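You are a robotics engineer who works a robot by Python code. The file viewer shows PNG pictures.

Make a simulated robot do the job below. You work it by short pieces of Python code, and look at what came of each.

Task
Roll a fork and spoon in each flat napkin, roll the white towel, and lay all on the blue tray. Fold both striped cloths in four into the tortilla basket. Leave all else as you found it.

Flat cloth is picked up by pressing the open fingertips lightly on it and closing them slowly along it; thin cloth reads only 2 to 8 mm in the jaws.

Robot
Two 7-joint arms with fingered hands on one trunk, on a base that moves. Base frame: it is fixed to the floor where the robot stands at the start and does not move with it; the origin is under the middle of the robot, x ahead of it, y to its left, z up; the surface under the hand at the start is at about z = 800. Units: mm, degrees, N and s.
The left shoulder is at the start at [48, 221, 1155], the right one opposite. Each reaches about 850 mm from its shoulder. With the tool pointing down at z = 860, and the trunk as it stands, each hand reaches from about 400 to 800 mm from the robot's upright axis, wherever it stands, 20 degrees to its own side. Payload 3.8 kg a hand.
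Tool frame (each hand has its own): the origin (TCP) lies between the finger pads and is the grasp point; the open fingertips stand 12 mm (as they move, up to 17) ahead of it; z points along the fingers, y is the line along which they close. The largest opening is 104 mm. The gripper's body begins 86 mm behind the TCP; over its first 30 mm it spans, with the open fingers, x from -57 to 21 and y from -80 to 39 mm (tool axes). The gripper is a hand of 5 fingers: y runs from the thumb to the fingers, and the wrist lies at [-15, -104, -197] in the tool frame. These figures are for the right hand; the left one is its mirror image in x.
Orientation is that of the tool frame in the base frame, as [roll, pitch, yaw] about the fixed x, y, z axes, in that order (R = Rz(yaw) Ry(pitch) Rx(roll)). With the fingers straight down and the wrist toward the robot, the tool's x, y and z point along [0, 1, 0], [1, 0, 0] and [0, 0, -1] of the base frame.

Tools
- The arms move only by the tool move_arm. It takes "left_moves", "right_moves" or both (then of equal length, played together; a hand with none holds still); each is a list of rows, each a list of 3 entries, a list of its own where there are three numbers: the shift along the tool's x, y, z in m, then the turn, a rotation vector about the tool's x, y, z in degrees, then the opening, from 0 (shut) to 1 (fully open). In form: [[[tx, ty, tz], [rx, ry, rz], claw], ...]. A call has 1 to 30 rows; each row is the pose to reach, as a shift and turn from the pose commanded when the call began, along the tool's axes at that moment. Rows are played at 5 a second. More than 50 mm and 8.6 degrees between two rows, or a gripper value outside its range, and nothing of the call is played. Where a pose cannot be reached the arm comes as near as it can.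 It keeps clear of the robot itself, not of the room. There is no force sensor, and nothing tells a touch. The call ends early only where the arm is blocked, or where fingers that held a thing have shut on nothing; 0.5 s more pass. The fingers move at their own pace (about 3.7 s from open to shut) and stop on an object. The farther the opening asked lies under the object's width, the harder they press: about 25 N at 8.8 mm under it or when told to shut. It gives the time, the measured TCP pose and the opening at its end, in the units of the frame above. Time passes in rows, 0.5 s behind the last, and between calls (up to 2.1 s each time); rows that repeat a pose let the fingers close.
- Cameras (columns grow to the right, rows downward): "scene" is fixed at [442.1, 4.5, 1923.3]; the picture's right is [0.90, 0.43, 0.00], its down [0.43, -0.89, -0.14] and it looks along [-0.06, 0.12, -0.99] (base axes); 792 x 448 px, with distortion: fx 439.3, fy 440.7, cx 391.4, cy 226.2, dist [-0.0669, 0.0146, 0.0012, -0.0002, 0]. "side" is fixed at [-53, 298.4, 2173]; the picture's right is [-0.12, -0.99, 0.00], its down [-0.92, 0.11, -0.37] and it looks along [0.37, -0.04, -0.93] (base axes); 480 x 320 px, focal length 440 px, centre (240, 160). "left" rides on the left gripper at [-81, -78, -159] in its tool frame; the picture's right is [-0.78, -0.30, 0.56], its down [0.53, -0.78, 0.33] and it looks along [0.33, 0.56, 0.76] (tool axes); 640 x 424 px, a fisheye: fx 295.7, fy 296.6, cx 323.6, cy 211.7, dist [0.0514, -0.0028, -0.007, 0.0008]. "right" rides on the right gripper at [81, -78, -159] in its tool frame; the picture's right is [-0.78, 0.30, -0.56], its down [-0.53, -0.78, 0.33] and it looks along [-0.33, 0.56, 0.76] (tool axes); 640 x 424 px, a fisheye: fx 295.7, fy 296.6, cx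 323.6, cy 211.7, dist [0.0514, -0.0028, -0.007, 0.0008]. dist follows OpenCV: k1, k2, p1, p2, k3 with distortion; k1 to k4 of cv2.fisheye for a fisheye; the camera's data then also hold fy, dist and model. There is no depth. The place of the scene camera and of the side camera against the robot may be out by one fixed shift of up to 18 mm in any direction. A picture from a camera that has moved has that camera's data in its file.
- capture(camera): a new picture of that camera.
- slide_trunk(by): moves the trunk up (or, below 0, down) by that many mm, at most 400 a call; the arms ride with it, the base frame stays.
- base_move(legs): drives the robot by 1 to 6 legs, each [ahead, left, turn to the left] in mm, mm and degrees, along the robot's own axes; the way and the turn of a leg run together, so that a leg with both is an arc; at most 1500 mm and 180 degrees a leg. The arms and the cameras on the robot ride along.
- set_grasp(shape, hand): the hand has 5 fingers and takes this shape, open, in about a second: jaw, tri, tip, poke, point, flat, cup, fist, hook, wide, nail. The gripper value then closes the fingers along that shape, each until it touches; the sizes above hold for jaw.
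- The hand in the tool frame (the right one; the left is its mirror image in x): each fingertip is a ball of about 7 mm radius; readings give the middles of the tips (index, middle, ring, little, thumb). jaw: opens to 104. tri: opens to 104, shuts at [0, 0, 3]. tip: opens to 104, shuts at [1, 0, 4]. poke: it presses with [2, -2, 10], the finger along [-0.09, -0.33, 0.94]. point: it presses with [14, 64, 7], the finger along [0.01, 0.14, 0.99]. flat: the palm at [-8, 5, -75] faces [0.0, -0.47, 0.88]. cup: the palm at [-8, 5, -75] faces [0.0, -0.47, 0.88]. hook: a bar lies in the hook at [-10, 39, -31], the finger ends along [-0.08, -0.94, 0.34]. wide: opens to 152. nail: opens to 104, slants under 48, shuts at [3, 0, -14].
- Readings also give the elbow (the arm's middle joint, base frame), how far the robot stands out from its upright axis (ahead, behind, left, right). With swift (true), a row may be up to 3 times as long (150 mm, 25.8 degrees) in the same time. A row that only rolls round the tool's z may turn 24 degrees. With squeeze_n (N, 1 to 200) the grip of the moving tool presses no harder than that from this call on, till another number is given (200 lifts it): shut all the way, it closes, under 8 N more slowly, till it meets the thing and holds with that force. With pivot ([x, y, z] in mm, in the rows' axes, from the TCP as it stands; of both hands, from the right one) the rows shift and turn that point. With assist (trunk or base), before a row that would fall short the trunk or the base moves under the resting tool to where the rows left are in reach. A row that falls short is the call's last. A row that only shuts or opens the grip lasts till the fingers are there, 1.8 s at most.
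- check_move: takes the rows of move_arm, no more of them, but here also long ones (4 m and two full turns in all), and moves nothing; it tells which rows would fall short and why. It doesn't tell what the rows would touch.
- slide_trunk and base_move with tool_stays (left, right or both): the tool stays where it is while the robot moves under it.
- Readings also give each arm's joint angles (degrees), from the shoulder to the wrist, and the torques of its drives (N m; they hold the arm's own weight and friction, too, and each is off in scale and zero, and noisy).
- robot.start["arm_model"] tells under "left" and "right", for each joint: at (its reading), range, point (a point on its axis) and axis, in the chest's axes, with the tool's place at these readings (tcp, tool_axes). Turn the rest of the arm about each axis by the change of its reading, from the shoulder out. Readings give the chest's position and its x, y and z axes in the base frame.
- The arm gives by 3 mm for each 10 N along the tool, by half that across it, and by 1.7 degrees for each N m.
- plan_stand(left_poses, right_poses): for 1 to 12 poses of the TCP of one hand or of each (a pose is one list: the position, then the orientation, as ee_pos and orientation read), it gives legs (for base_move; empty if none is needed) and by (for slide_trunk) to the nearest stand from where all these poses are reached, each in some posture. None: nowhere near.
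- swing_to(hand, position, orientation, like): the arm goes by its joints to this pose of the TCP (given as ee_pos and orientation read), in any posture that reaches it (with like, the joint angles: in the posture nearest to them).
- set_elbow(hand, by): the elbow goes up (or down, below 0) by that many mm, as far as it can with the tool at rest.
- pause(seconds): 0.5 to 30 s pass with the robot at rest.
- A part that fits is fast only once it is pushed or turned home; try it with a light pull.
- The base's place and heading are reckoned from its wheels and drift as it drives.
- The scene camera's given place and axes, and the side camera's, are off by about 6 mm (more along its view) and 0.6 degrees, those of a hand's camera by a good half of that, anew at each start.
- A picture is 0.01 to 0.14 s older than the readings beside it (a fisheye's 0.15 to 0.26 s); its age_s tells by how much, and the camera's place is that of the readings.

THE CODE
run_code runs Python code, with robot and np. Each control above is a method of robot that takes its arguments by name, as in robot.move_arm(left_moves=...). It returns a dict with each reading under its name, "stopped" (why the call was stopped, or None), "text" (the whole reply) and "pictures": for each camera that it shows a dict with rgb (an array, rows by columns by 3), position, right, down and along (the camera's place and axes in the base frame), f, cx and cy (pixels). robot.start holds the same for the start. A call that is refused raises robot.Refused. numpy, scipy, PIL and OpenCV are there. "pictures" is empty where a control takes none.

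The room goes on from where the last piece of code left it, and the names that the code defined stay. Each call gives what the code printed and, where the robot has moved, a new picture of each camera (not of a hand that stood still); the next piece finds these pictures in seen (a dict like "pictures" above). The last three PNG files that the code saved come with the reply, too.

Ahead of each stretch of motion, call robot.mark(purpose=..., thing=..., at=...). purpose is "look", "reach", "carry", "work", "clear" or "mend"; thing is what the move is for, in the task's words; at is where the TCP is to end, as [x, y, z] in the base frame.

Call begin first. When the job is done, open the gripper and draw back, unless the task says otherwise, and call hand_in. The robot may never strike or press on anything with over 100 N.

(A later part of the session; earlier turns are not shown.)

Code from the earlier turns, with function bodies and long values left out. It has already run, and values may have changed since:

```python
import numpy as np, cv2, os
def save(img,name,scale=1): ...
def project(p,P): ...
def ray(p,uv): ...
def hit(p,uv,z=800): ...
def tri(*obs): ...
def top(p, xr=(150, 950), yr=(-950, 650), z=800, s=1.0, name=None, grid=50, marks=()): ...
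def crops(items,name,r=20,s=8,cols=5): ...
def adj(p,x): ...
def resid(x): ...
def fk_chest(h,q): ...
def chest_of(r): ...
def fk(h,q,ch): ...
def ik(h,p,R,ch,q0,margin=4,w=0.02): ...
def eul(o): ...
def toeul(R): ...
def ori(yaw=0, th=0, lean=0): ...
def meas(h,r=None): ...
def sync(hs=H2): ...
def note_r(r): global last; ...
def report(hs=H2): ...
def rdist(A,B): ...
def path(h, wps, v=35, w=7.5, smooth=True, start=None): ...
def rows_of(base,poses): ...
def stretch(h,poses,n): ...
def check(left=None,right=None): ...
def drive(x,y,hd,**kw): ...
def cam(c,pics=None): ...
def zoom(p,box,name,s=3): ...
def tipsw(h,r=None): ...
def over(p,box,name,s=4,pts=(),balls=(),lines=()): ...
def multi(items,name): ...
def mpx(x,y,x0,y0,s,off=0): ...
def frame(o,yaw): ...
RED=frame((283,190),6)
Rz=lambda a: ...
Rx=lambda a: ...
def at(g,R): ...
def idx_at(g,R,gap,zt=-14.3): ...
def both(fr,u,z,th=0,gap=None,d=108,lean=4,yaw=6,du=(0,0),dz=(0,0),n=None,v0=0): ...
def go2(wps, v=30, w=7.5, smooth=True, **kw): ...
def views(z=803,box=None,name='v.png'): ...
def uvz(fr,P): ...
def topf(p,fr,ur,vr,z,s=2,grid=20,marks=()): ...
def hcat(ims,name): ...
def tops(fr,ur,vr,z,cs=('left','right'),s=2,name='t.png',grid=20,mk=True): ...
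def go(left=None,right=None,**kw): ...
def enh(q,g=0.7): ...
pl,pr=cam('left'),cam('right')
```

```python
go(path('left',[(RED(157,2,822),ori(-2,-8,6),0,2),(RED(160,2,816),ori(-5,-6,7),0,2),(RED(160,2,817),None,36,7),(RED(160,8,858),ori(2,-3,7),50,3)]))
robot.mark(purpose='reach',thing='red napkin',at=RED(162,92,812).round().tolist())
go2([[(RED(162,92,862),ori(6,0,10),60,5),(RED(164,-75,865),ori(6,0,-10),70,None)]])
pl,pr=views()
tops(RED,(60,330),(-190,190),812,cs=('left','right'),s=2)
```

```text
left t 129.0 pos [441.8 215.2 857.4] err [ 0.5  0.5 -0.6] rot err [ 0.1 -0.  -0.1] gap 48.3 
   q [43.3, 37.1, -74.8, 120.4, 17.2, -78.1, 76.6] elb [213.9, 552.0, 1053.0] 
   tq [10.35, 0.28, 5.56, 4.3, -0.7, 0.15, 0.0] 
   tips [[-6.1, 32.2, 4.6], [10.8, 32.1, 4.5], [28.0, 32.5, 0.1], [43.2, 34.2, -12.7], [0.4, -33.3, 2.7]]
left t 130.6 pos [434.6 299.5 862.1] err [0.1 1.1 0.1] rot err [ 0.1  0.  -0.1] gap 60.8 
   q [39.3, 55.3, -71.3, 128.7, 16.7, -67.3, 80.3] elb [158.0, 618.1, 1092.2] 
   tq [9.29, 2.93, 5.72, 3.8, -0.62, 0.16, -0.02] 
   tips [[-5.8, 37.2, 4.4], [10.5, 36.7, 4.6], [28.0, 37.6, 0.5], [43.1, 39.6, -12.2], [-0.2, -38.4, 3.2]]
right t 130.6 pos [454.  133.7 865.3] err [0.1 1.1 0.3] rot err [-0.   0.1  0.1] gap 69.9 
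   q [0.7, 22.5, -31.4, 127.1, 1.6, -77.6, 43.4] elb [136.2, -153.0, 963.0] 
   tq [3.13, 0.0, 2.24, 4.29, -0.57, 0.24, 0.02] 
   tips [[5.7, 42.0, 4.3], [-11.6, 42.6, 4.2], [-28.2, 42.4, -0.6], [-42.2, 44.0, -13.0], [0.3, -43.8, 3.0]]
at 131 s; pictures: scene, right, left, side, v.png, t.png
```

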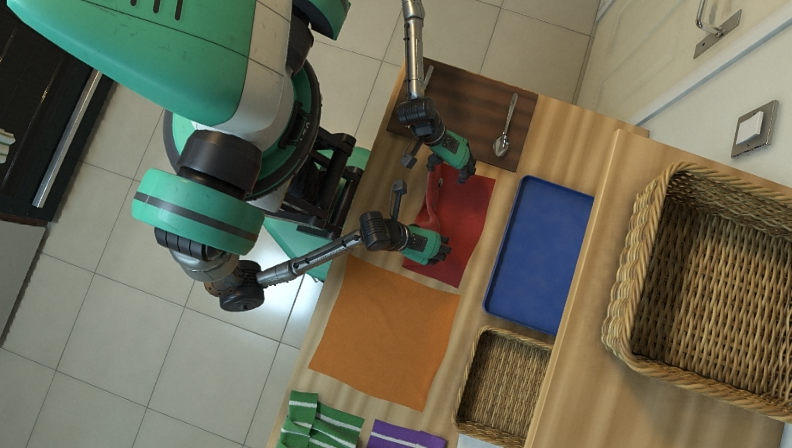

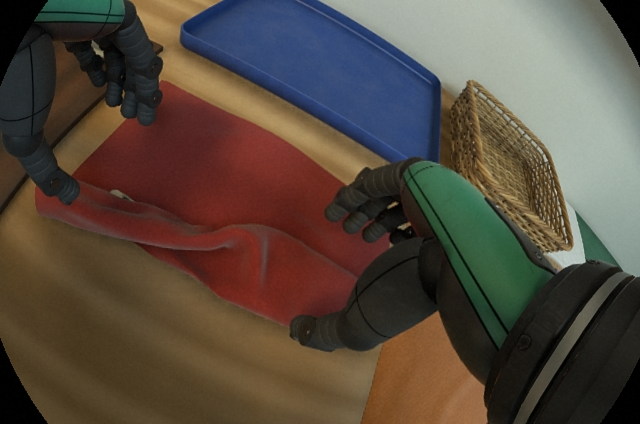

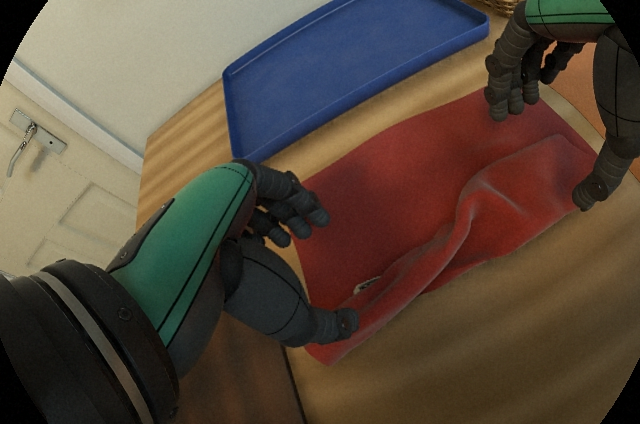

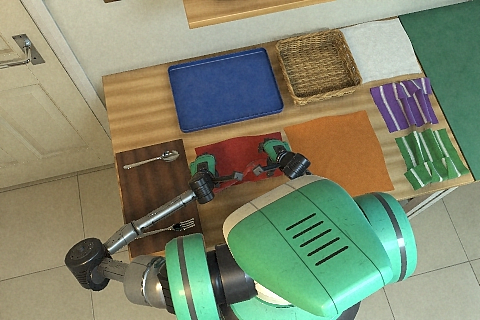

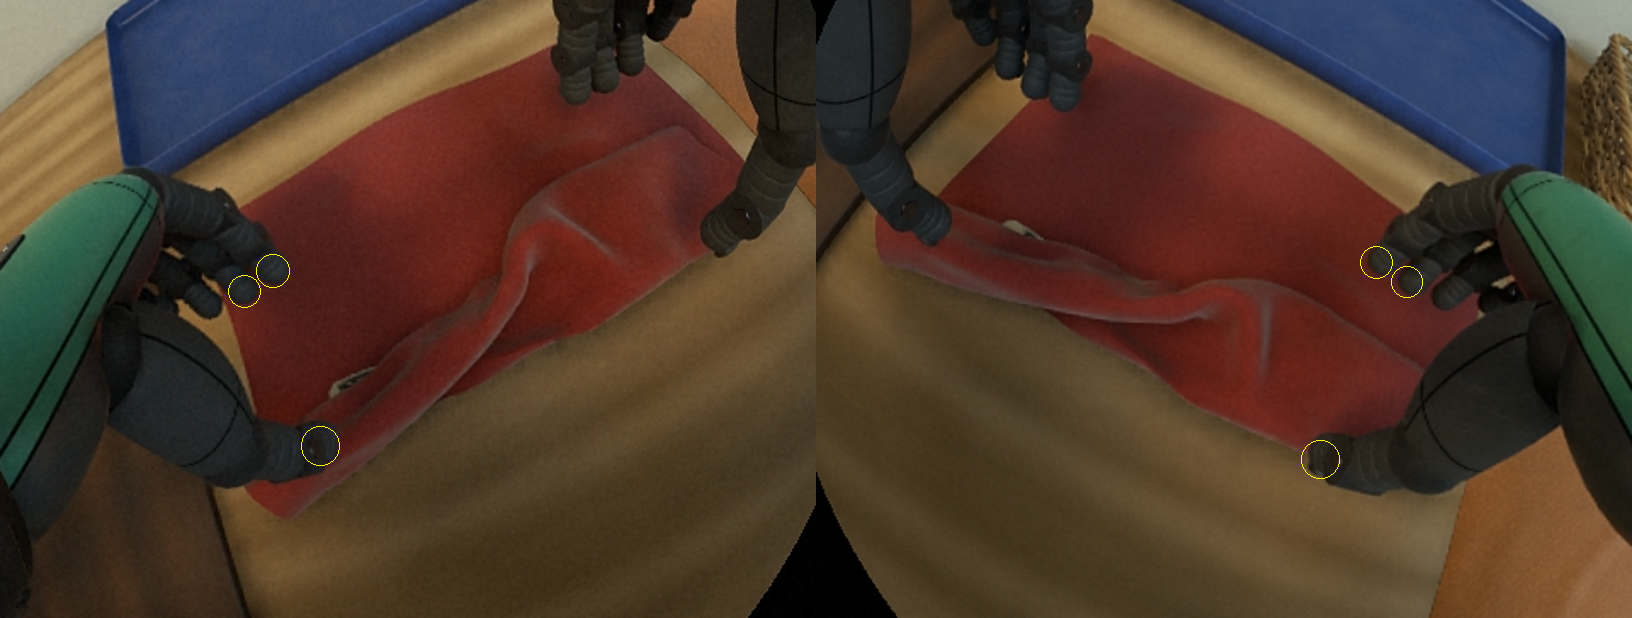

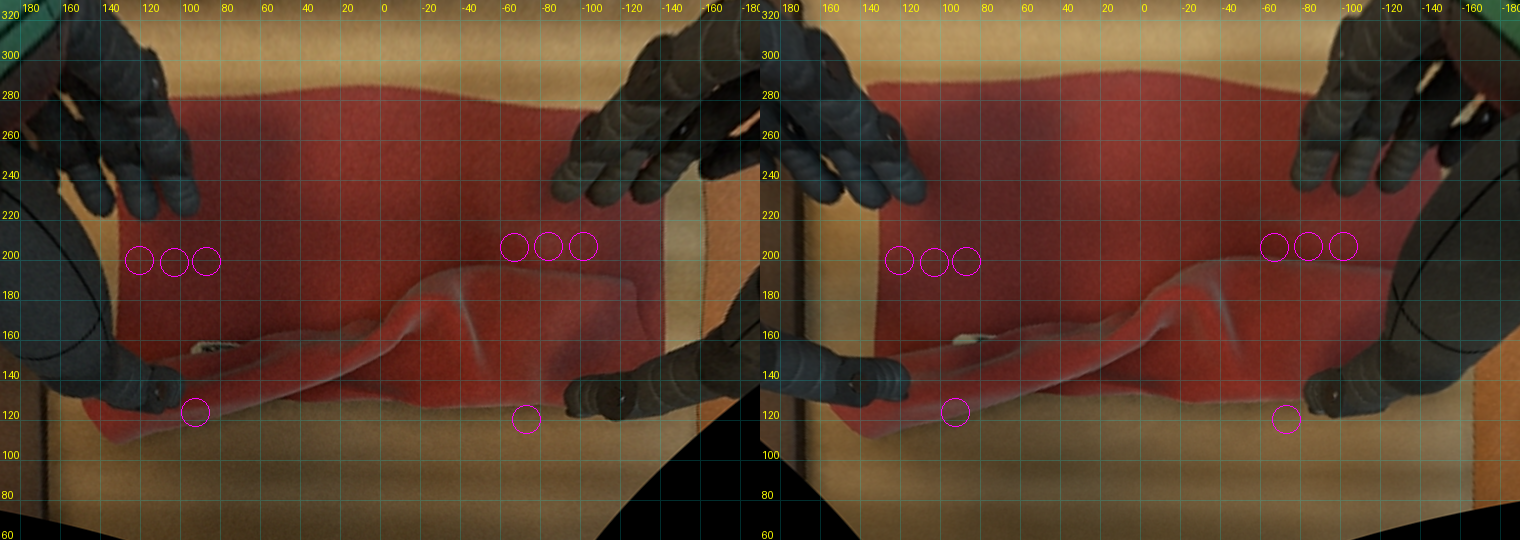

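```python
RL=ori(6,0,10); RR=ori(6,0,-10)
go2([[(RED(139,88,811.5),RL,52,4),(RED(164,-72,817),RR,72,None)]])
go2([[(RED(147,88,811),RL,14,8),(RED(147,-72,817),RR,36,None)],[(RED(148,88,811),RL,0,3),(RED(142,-72,817),RR,22,None)]],smooth=False,squeeze_n=8)
pl,pr=views()
tops(RED,(60,330),(-190,190),815,cs=('left','right'),s=2)
```

```text
left t 131.8 pos [413.3 292.4 812.2] err [1.3 0.4 0.7] rot err [ 0.3 -0.2 -0.1] gap 51.7 
   q [34.5, 53.6, -75.9, 125.1, 7.0, -63.6, 85.0] elb [147.9, 610.1, 1075.2] 
   tq [7.16, 3.02, 4.08, 4.28, -0.42, 0.1, 0.0] 
   tips [[-6.0, 33.1, 3.8], [10.5, 32.8, 4.1], [28.0, 34.1, 0.1], [42.9, 34.6, -11.6], [0.3, -34.1, 3.3]]
right t 131.8 pos [453.8 135.7 816.5] err [ 0.2  0.2 -0.5] rot err [0.1 0.  0.1] gap 71.4 
   q [-1.8, 22.3, -32.7, 120.4, -1.2, -69.0, 44.6] elb [122.9, -152.9, 962.0] 
   tq [3.12, -0.78, 2.0, 4.32, -0.55, 0.25, 0.03] 
   tips [[6.1, 43.5, 3.2], [-11.2, 43.0, 4.0], [-28.8, 42.5, -0.4], [-42.4, 43.0, -13.2], [0.3, -43.8, 3.0]]
left t 134.5 pos [420.9 293.1 811.5] err [-0.1  0.1  0.5] rot err [ 0.2  0.1 -0.1] gap 16.7 
   q [35.2, 53.0, -75.5, 123.8, 8.4, -63.1, 84.1] elb [150.9, 609.0, 1075.1] 
   tq [8.54, 3.71, 5.06, 4.33, -0.51, 0.17, -0.01] 
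   tips [[-6.2, 14.3, 3.0], [11.8, 14.0, 3.9], [27.7, 10.6, -0.8], [42.7, 12.7, -11.2], [0.3, -12.7, 1.3]]
right t 134.5 pos [432.1 133.4 817.6] err [0.4 0.2 0.6] rot err [0.1 0.  0.1] gap 32.7 
   q [-5.6, 23.5, -33.1, 124.0, -3.4, -69.1, 45.8] elb [106.0, -160.9, 964.1] 
   tq [2.24, -0.11, 1.3, 3.99, -0.3, 0.14, -0.02] 
   tips [[7.1, 24.5, 4.4], [-11.0, 24.9, 4.9], [-27.6, 19.0, 0.5], [-42.8, 21.7, -11.6], [0.1, -21.7, 3.3]]
at 136 s; pictures: scene, right, left, side, v.png, t.png
```

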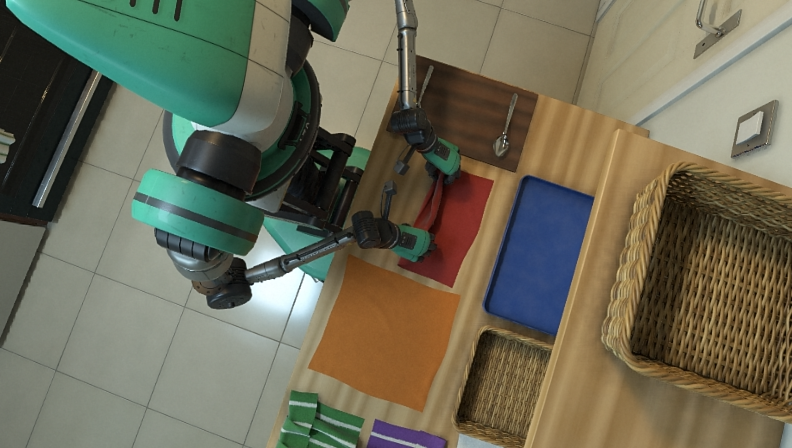

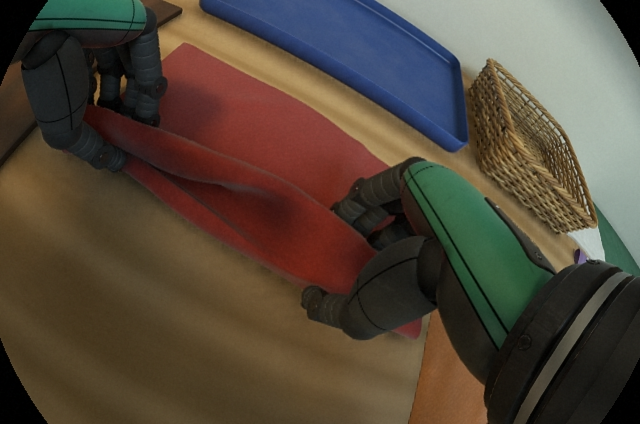

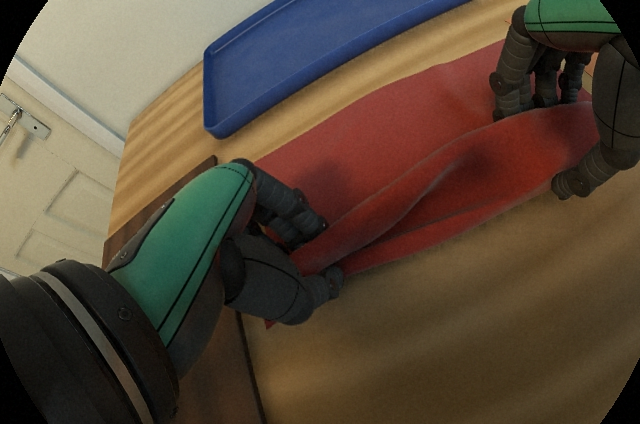

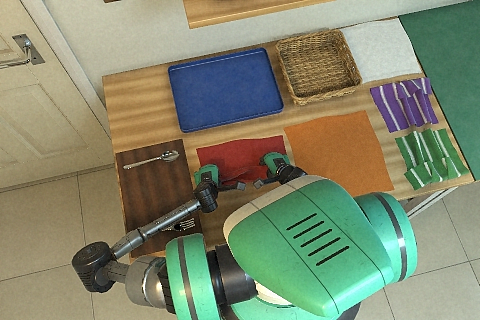

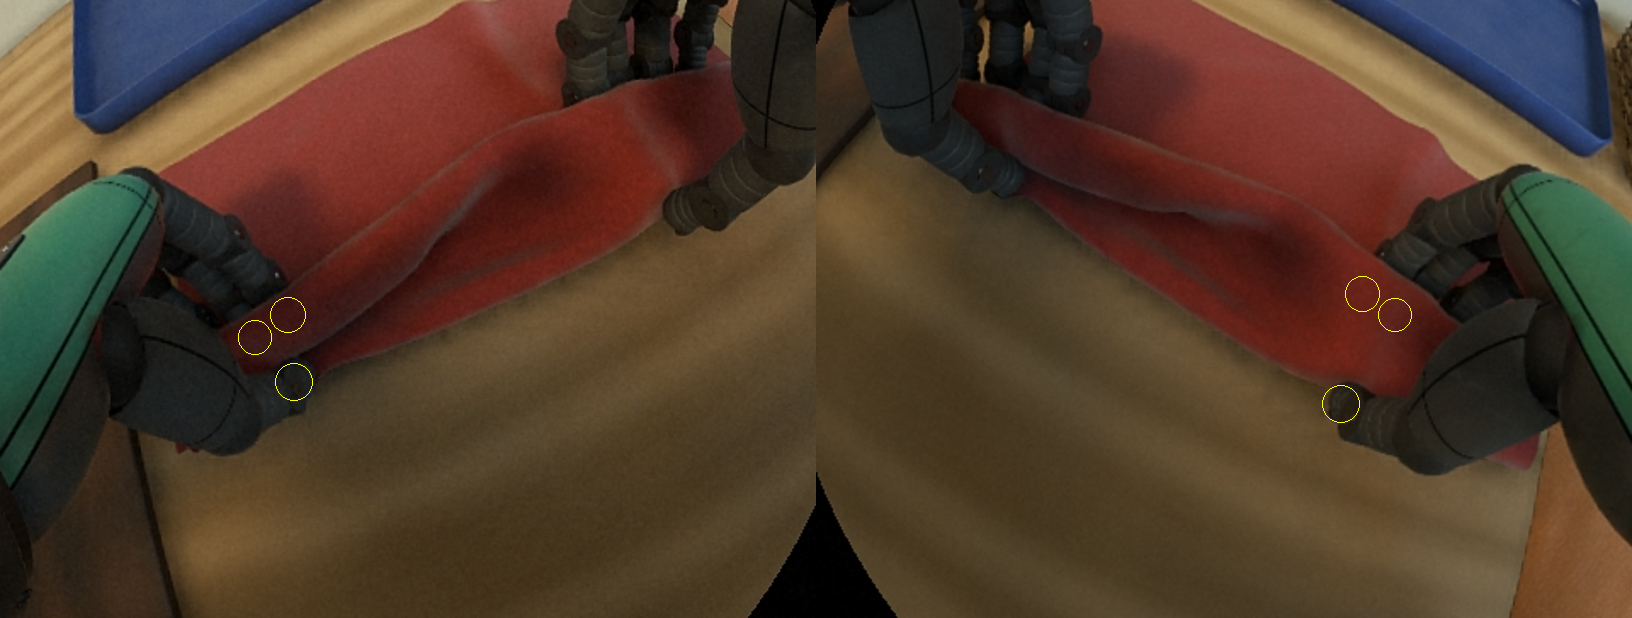

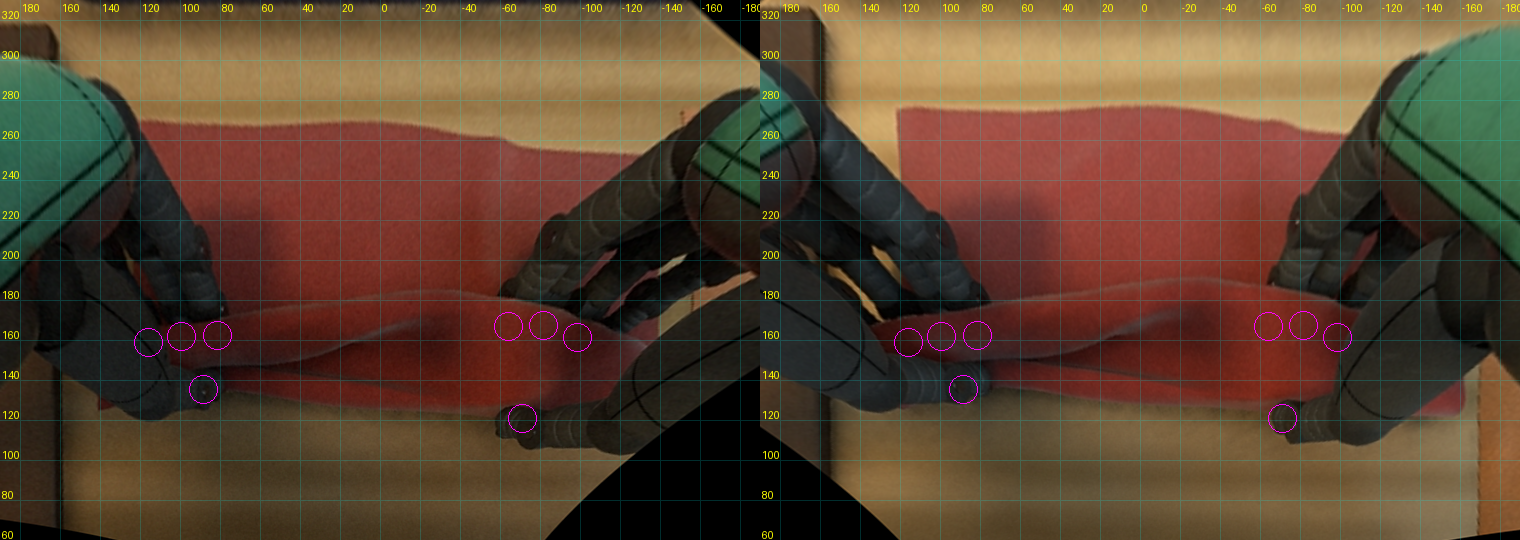

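```python
def pr2(uL,zL,uR,zR,th,gL,gR,vL=88,vR=-72,lean=10,n=None,fr=None,yaw=6):
    fr=fr or RED
    return [(fr(uL,vL,zL),ori(yaw,th,lean),gL,n),(fr(uR,vR,zR),ori(yaw,th,-lean),gR,n)]
robot.mark(purpose='work',thing='red napkin',at=RED(178,88,830).round().tolist())
go2([pr2(156,826,150,828,-20,0,20,n=4),pr2(178,832,168,835,-52,0,20,n=5)],squeeze_n=8)
pl,pr=views()
tops(RED,(60,330),(-190,190),820,cs=('left','right'),s=2)
```

```text
t: 138.3
left_ee_pos: [450.8, 296.6, 832.4]
left_orientation: [-127.6, 6.3, 104.0]
left_finger_gap: 0.0
left_shape: jaw
left_fingertips: [[-7.3, 5.6, 5.1], [12.0, 1.7, 3.0], [29.0, -1.0, 0.8], [42.2, 2.4, -12.0], [-0.2, -7.6, 4.5]]
left_joint angles: [53.8, 31.5, -67.5, 80.4, 73.6, -89.2, 49.8]
left_joint torques: [14.58, 1.67, 6.09, 3.11, 0.25, -0.11, 0.0]
left_elbow: [260.1, 533.1, 1080.9]
right_ee_pos: [457.6, 136.0, 835.4]
right_orientation: [-127.5, -6.1, 88.2]
right_finger_gap: 20.5
right_shape: jaw
right_fingertips: [[5.8, 17.3, 4.0], [-11.7, 16.4, 4.2], [-26.7, 17.7, -0.2], [-42.5, 19.4, -12.1], [-0.4, -16.6, 2.7]]
right_joint angles: [32.6, 12.9, -33.3, 82.3, 41.2, -108.7, 41.7]
right_joint torques: [9.2, -0.83, 4.02, 3.63, -0.05, -0.34, -0.02]
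right_elbow: [280.0, -89.0, 1001.2]
left joints allow a turn about the tool's z of: [90.0, -80.0]
right joints allow a turn about the tool's z of: [80.0, -100.0]
trunk travel left (down, up): [-313.0, 144.0]
robot x, y, heading: [60.5, 158.3, 6.2]
stands out: [550.0, 370.0, 430.0, 340.0]
chest position: [48.1, 157.9, 1241.6]
chest axes: [[0.9925, 0.1085, -0.0555], [-0.1087, 0.9941, -0.0001], [0.0551, 0.0061, 0.9985]]
stopped in row 9 (right hand): the held thing left the tool; the commanded pose is now the measured one
STOPPED stopped in row 9 (right hand): the held thing left the tool; the commanded pose is now the measured one
left t 138.3 pos [450.8 296.6 832.4] err [-0.   0.5  0.4] rot err [-0.2 -0.1  0.1] gap 0.0 
   q [53.8, 31.5, -67.5, 80.4, 73.6, -89.2, 49.8] elb [260.1, 533.1, 1080.9] 
   tq [14.58, 1.67, 6.09, 3.11, 0.25, -0.11, 0.0] 
   tips [[-7.3, 5.6, 5.1], [12.0, 1.7, 3.0], [29.0, -1.0, 0.8], [42.2, 2.4, -12.0], [-0.2, -7.6, 4.5]]
right t 138.3 pos [457.6 136.  835.4] err [-0.   0.   0.4] rot err [-0.   0.1  0.1] gap 20.5 
   q [32.6, 12.9, -33.3, 82.3, 41.2, -108.7, 41.7] elb [280.0, -89.0, 1001.2] 
   tq [9.2, -0.83, 4.02, 3.63, -0.05, -0.34, -0.02] 
   tips [[5.8, 17.3, 4.0], [-11.7, 16.4, 4.2], [-26.7, 17.7, -0.2], [-42.5, 19.4, -12.1], [-0.4, -16.6, 2.7]]
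Traceback (most recent call last):
  File "code33", line 12, in go2
    return go(path('left',W[0],v,w,smooth),path('right',W[1],v,w,smooth),**kw)
  File "code39", line 10, in go
    return _go1(E.get('left'),E.get('right'),**kw)
  File "code11", line 10, in go
    r=_go(left,right,quiet=quiet,**kw)
  File "code7", line 61, in go
    print(r['text']); report(list(D)); sync(list(D)); raise RuntimeError('stopped: '+str(r['stopped']))
                                                      ^^^^^^^^^^^^^^^^^^^^^^^^^^^^^^^^^^^^^^^^^^^^^^^^^
RuntimeError: stopped: stopped in row 9 (right hand): the held thing left the tool; the commanded pose is now the measured one
at 138 s; pictures: scene, right, left, side
```

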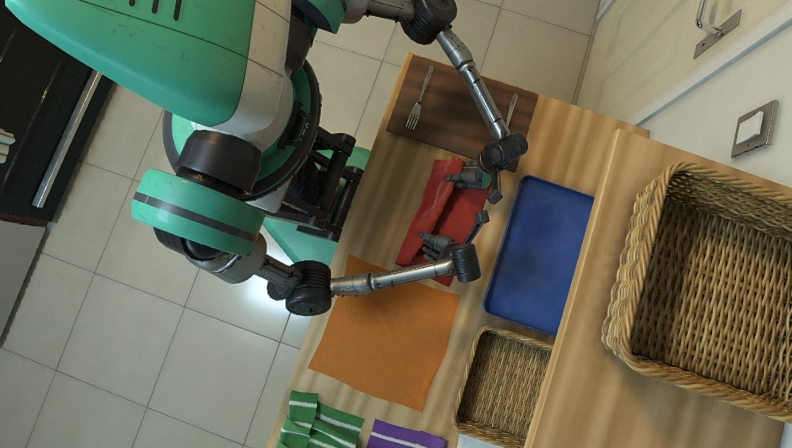

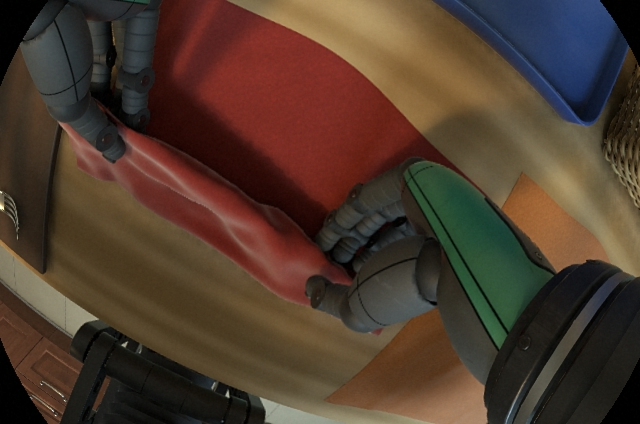

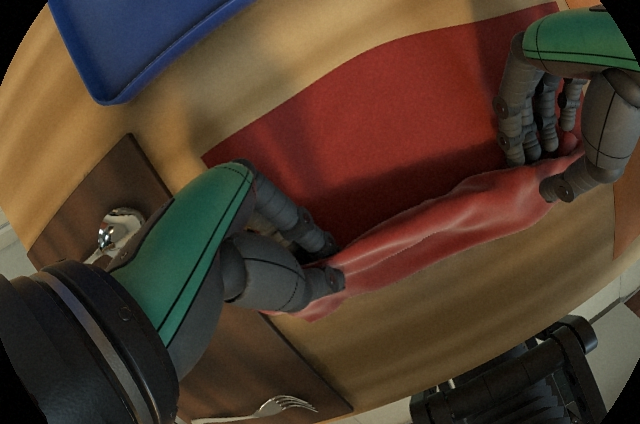

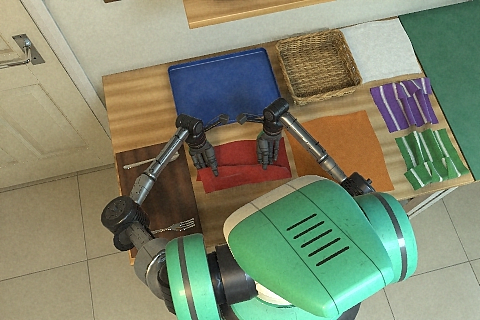

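```python
pl,pr=cam('left'),cam('right')
multi([(enh(pl),(200,80,640,360),1.9),(enh(pr),(30,60,450,360),1.9)],'m.png')
tops(RED,(60,330),(-190,190),815,cs=('left','right'),s=2)
tops(RED,(60,330),(-190,190),812,cs=('scene','side'),s=2,name='t2.png')
```

```text
at 139 s; pictures: m.png, t.png, t2.png
```

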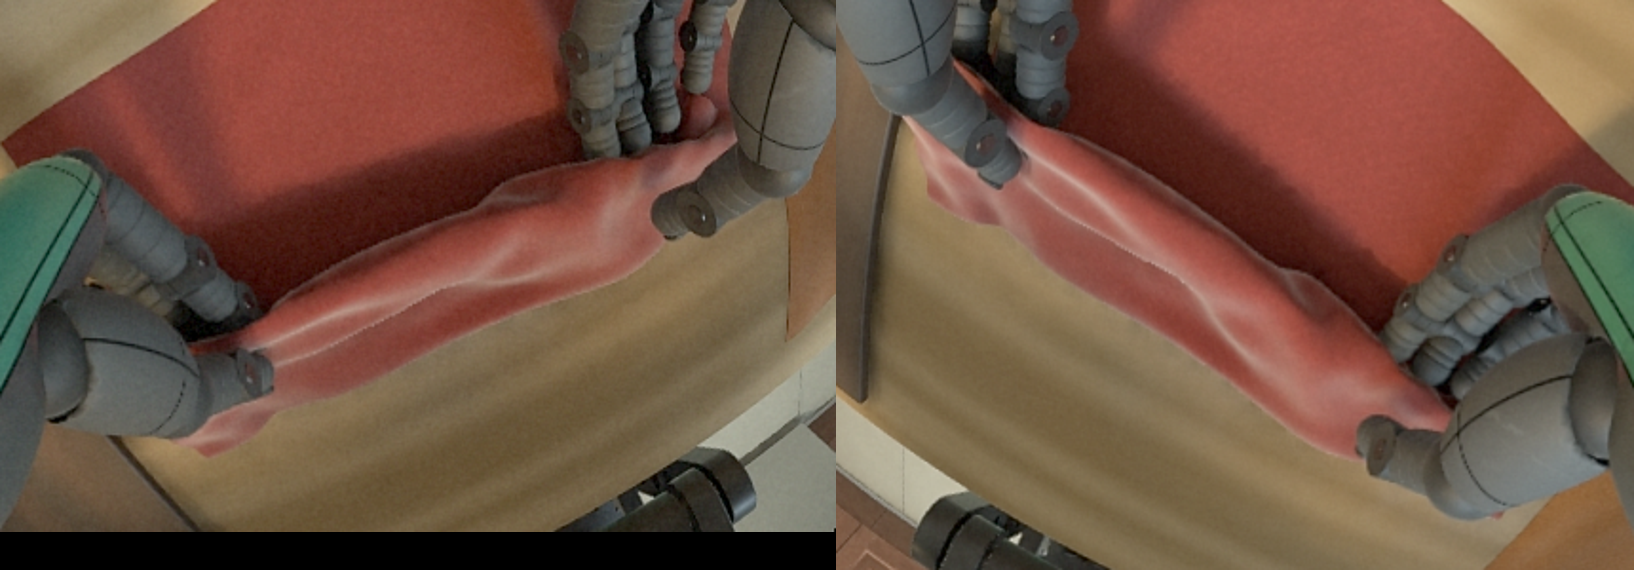

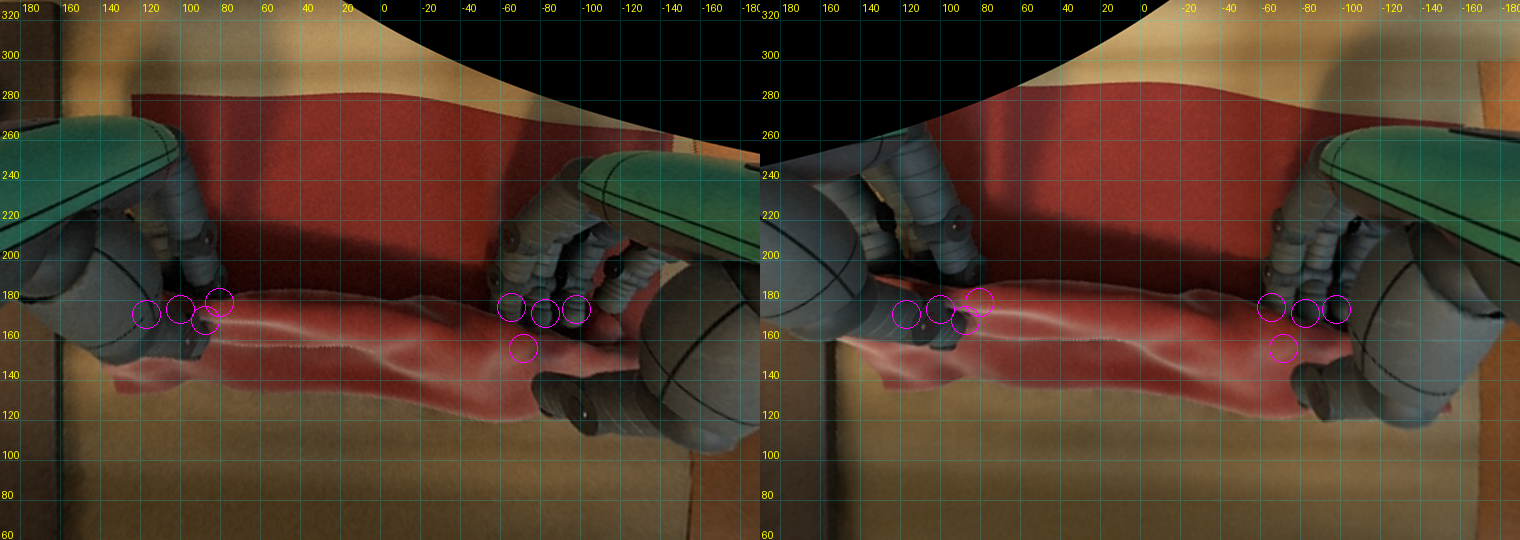

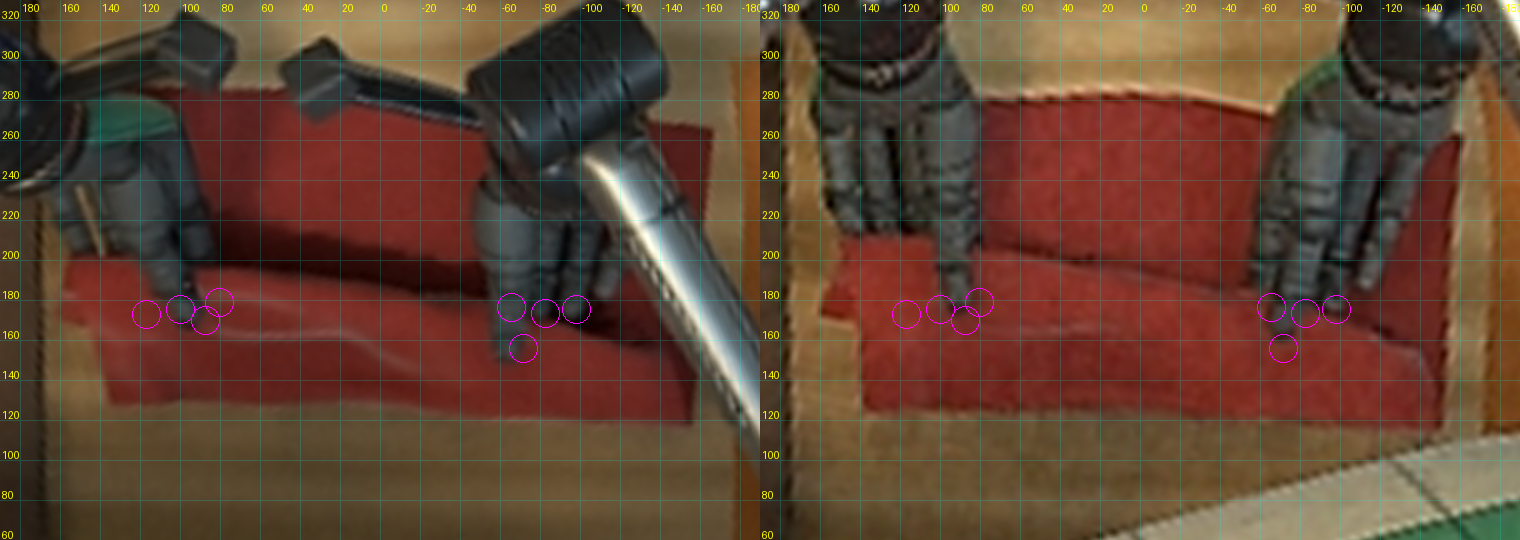

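```python
def thumb_at(g,R,gap): return np.array(g)-R@np.array([0,-(gap/2+7),3.])
def fing_at(g,R,gap): return np.array(g)-R@np.array([0,(gap/2+7),4.])
RLa=ori(4,4,8); RRa=ori(2,40,-10)
robot.mark(purpose='reach',thing='red napkin',at=thumb_at(RED(112,-58,810),RRa,48).round().tolist())
go2([pr2(176,826,172,838,-50,0,22,n=1),pr2(178,829,178,843,-50,26,34,n=5),pr2(198,848,190,858,-42,40,42,n=3),
     [(RED(172,104,870),ori(4,-8,8),62,5),(RED(160,-62,880),ori(4,-8,-10),48,None)],
     [(RED(163,108,848),RLa,70,7),(thumb_at(RED(108,-58,835),RRa,48),RRa,48,None)]])
pl,pr=views()
tops(RED,(60,330),(-190,190),812,cs=('left','scene'),s=2)
```

```text
left t 143.3 pos [433.7 314.4 848.3] err [-0.1 -0.   0.3] rot err [-0.2  0.1 -0.2] gap 68.8 
   q [37.5, 58.1, -73.6, 128.3, 9.6, -62.5, 81.2] elb [145.0, 625.0, 1097.0] 
   tq [8.88, 4.01, 5.68, 4.16, -0.65, 0.14, -0.04] 
   tips [[-5.6, 41.8, 3.6], [10.6, 41.8, 4.6], [27.9, 42.1, 0.6], [42.1, 43.9, -13.1], [0.0, -43.1, 3.4]]
right t 143.3 pos [418.1 143.8 857.6] err [-0.2 -0.   0.4] rot err [ 0.3 -0.2 -0. ] gap 47.9 
   q [-7.0, 36.9, -57.8, 122.3, -69.1, -59.5, 96.4] elb [100.9, -215.0, 993.1] 
   tq [0.37, 0.8, 1.19, 3.99, -1.06, -0.3, 0.04] 
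   tips [[6.3, 31.1, 4.1], [-10.9, 30.5, 4.3], [-27.8, 31.7, -0.6], [-43.9, 33.0, -12.0], [-0.3, -32.0, 2.0]]
at 143 s; pictures: scene, right, left, side, v.png, t.png
```

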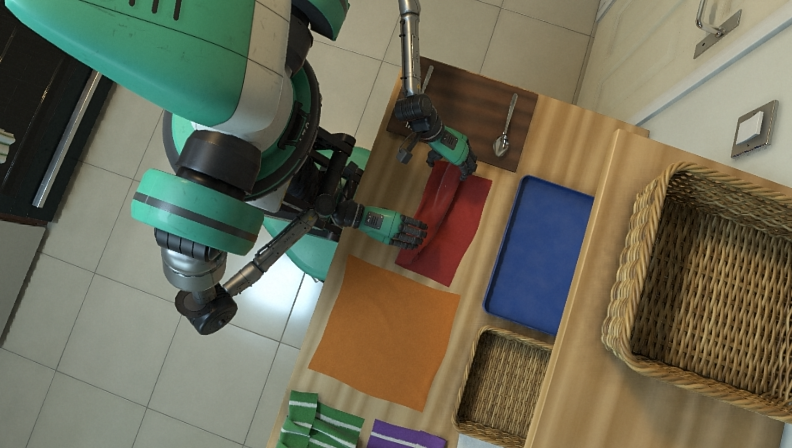

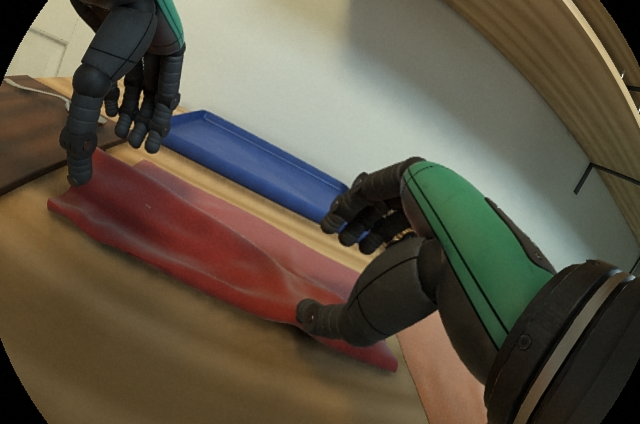

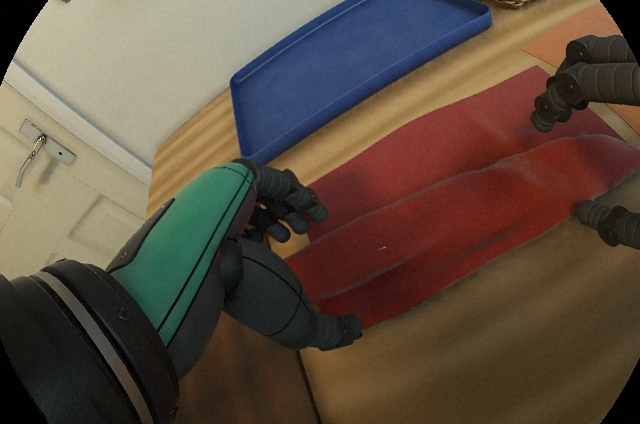

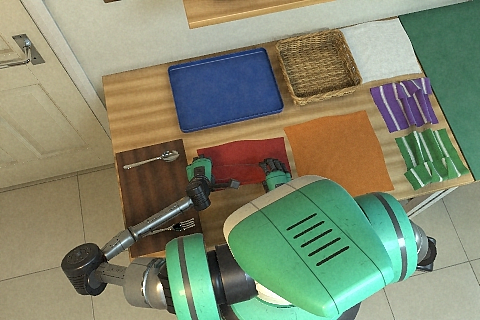

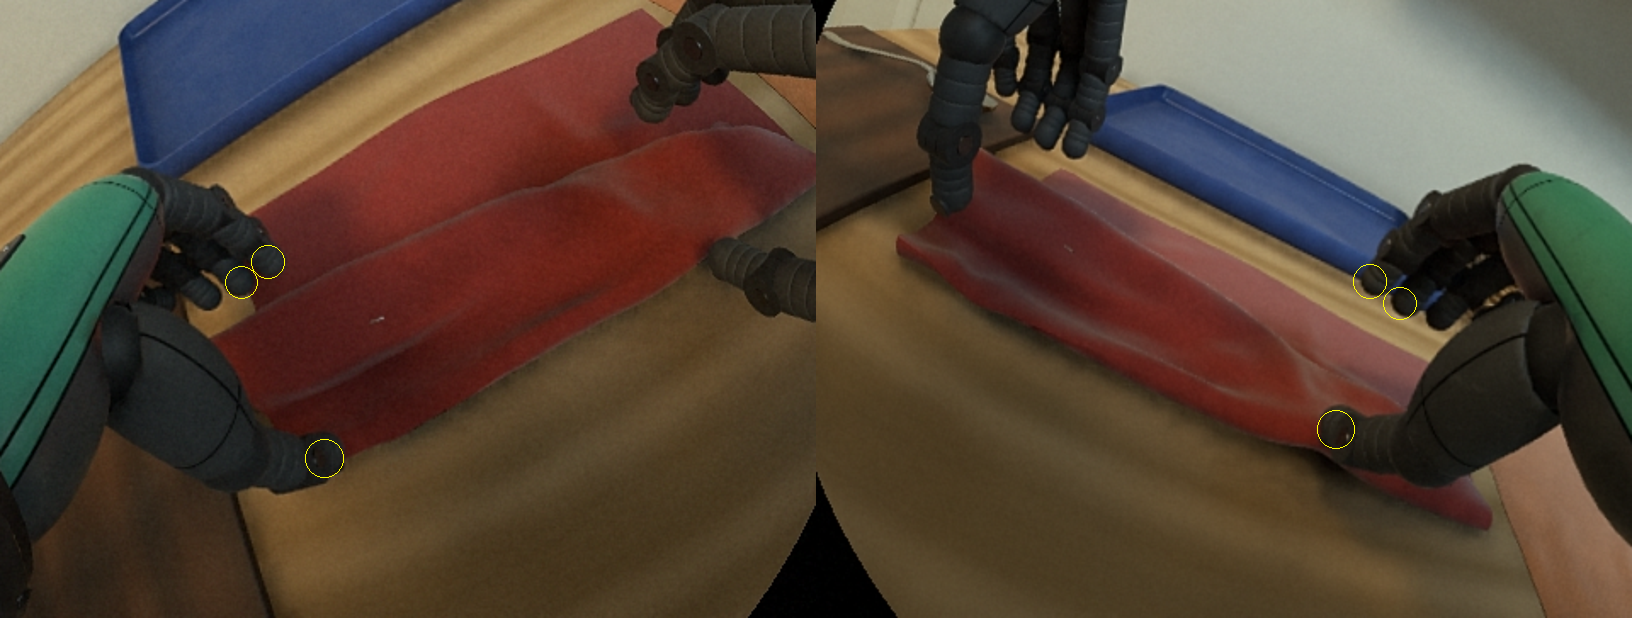

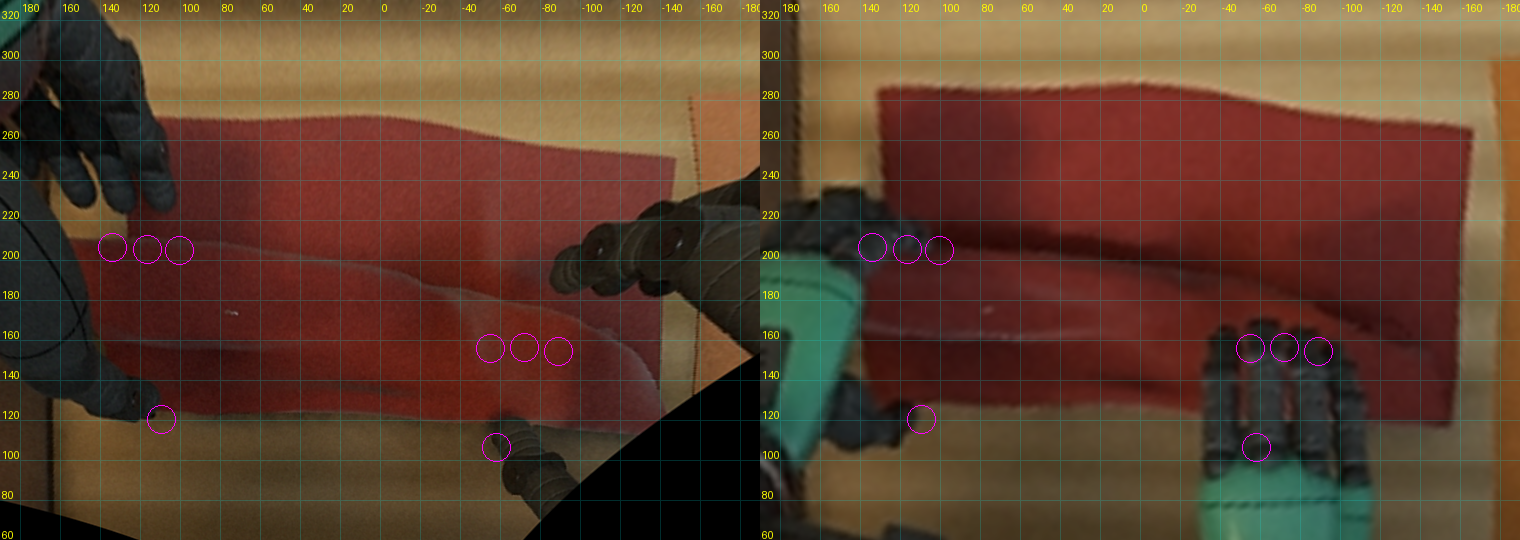

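```python
RLa=ori(2,4,8); RRa=ori(0,40,-10)
go2([[(RED(164,100,835),RLa,88,4),(thumb_at(RED(107,-58,820),RRa,48),RRa,48,None)],
     [(RED(164,100,812.5),RLa,88,2),(thumb_at(RED(107,-58,808.5),RRa,48),RRa,48,None)]])
go2([[(RED(164,100,811.5),RLa,52,7),(thumb_at(RED(120,-58,808.5),RRa,40),RRa,40,None)],
     [(RED(164,100,810.5),RLa,14,7),(thumb_at(RED(132,-58,809),RRa,20),RRa,20,None)],
     [(RED(164,100,810.5),RLa,0,3),(thumb_at(RED(132,-58,809),RRa,20),RRa,0,None)]],smooth=False,squeeze_n=10)
pl,pr=views()
tops(RED,(60,330),(-190,190),815,cs=('left','scene'),s=2)
```

```text
left t 145.0 pos [435.7 306.6 812.1] err [ 0.1  0.  -0.4] rot err [-0.2  0.2  0.2] gap 87.8 
   q [34.9, 54.7, -75.0, 122.4, 5.6, -58.3, 81.0] elb [147.2, 613.9, 1081.1] 
   tq [9.13, 4.04, 5.27, 4.49, -0.65, 0.08, -0.05] 
   tips [[-5.7, 50.8, 3.8], [11.0, 50.9, 4.4], [28.1, 51.2, 0.9], [41.7, 48.7, -15.2], [-0.2, -51.4, 3.1]]
right t 145.0 pos [417.5 142.8 830.9] err [ 0.2 -0.2  0.2] rot err [0.  0.3 0.2] gap 47.9 
   q [-7.3, 34.6, -58.3, 117.1, -71.9, -59.8, 99.9] elb [96.9, -205.0, 987.0] 
   tq [0.85, 0.28, 1.5, 4.22, -0.93, -0.24, -0.01] 
   tips [[6.3, 31.1, 4.1], [-10.9, 30.5, 4.3], [-27.8, 31.7, -0.6], [-43.9, 33.0, -12.0], [-0.3, -32.0, 2.0]]
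left t 149.9 pos [435.6 306.5 810.5] err [-0.  -0.1  0. ] rot err [-0.1  0.2  0.3] gap 10.3 
   q [34.8, 54.7, -75.1, 122.2, 5.2, -58.2, 81.1] elb [147.1, 613.8, 1080.1] 
   tq [8.74, 4.36, 5.13, 4.14, -0.62, 0.11, -0.04] 
   tips [[-6.2, 10.4, 3.3], [11.1, 11.4, 3.0], [28.5, 7.6, 0.6], [41.6, 10.2, -11.8], [-0.9, -4.6, 0.1]]
right t 149.9 pos [431.3 145.5 822.3] err [-0.2 -0.1  0.1] rot err [0.1 0.3 0.3] gap 9.9 
   q [-5.6, 33.2, -57.6, 114.2, -71.1, -58.3, 100.6] elb [103.1, -199.1, 982.1] 
   tq [1.09, 0.69, 1.7, 4.48, -1.03, -0.33, -0.01] 
   tips [[5.8, 12.2, 2.9], [-10.6, 10.9, 3.9], [-26.9, 5.7, 0.8], [-43.5, 8.1, -11.9], [0.4, -8.4, 1.9]]
at 151 s; pictures: scene, right, left, side, v.png, t.png
```

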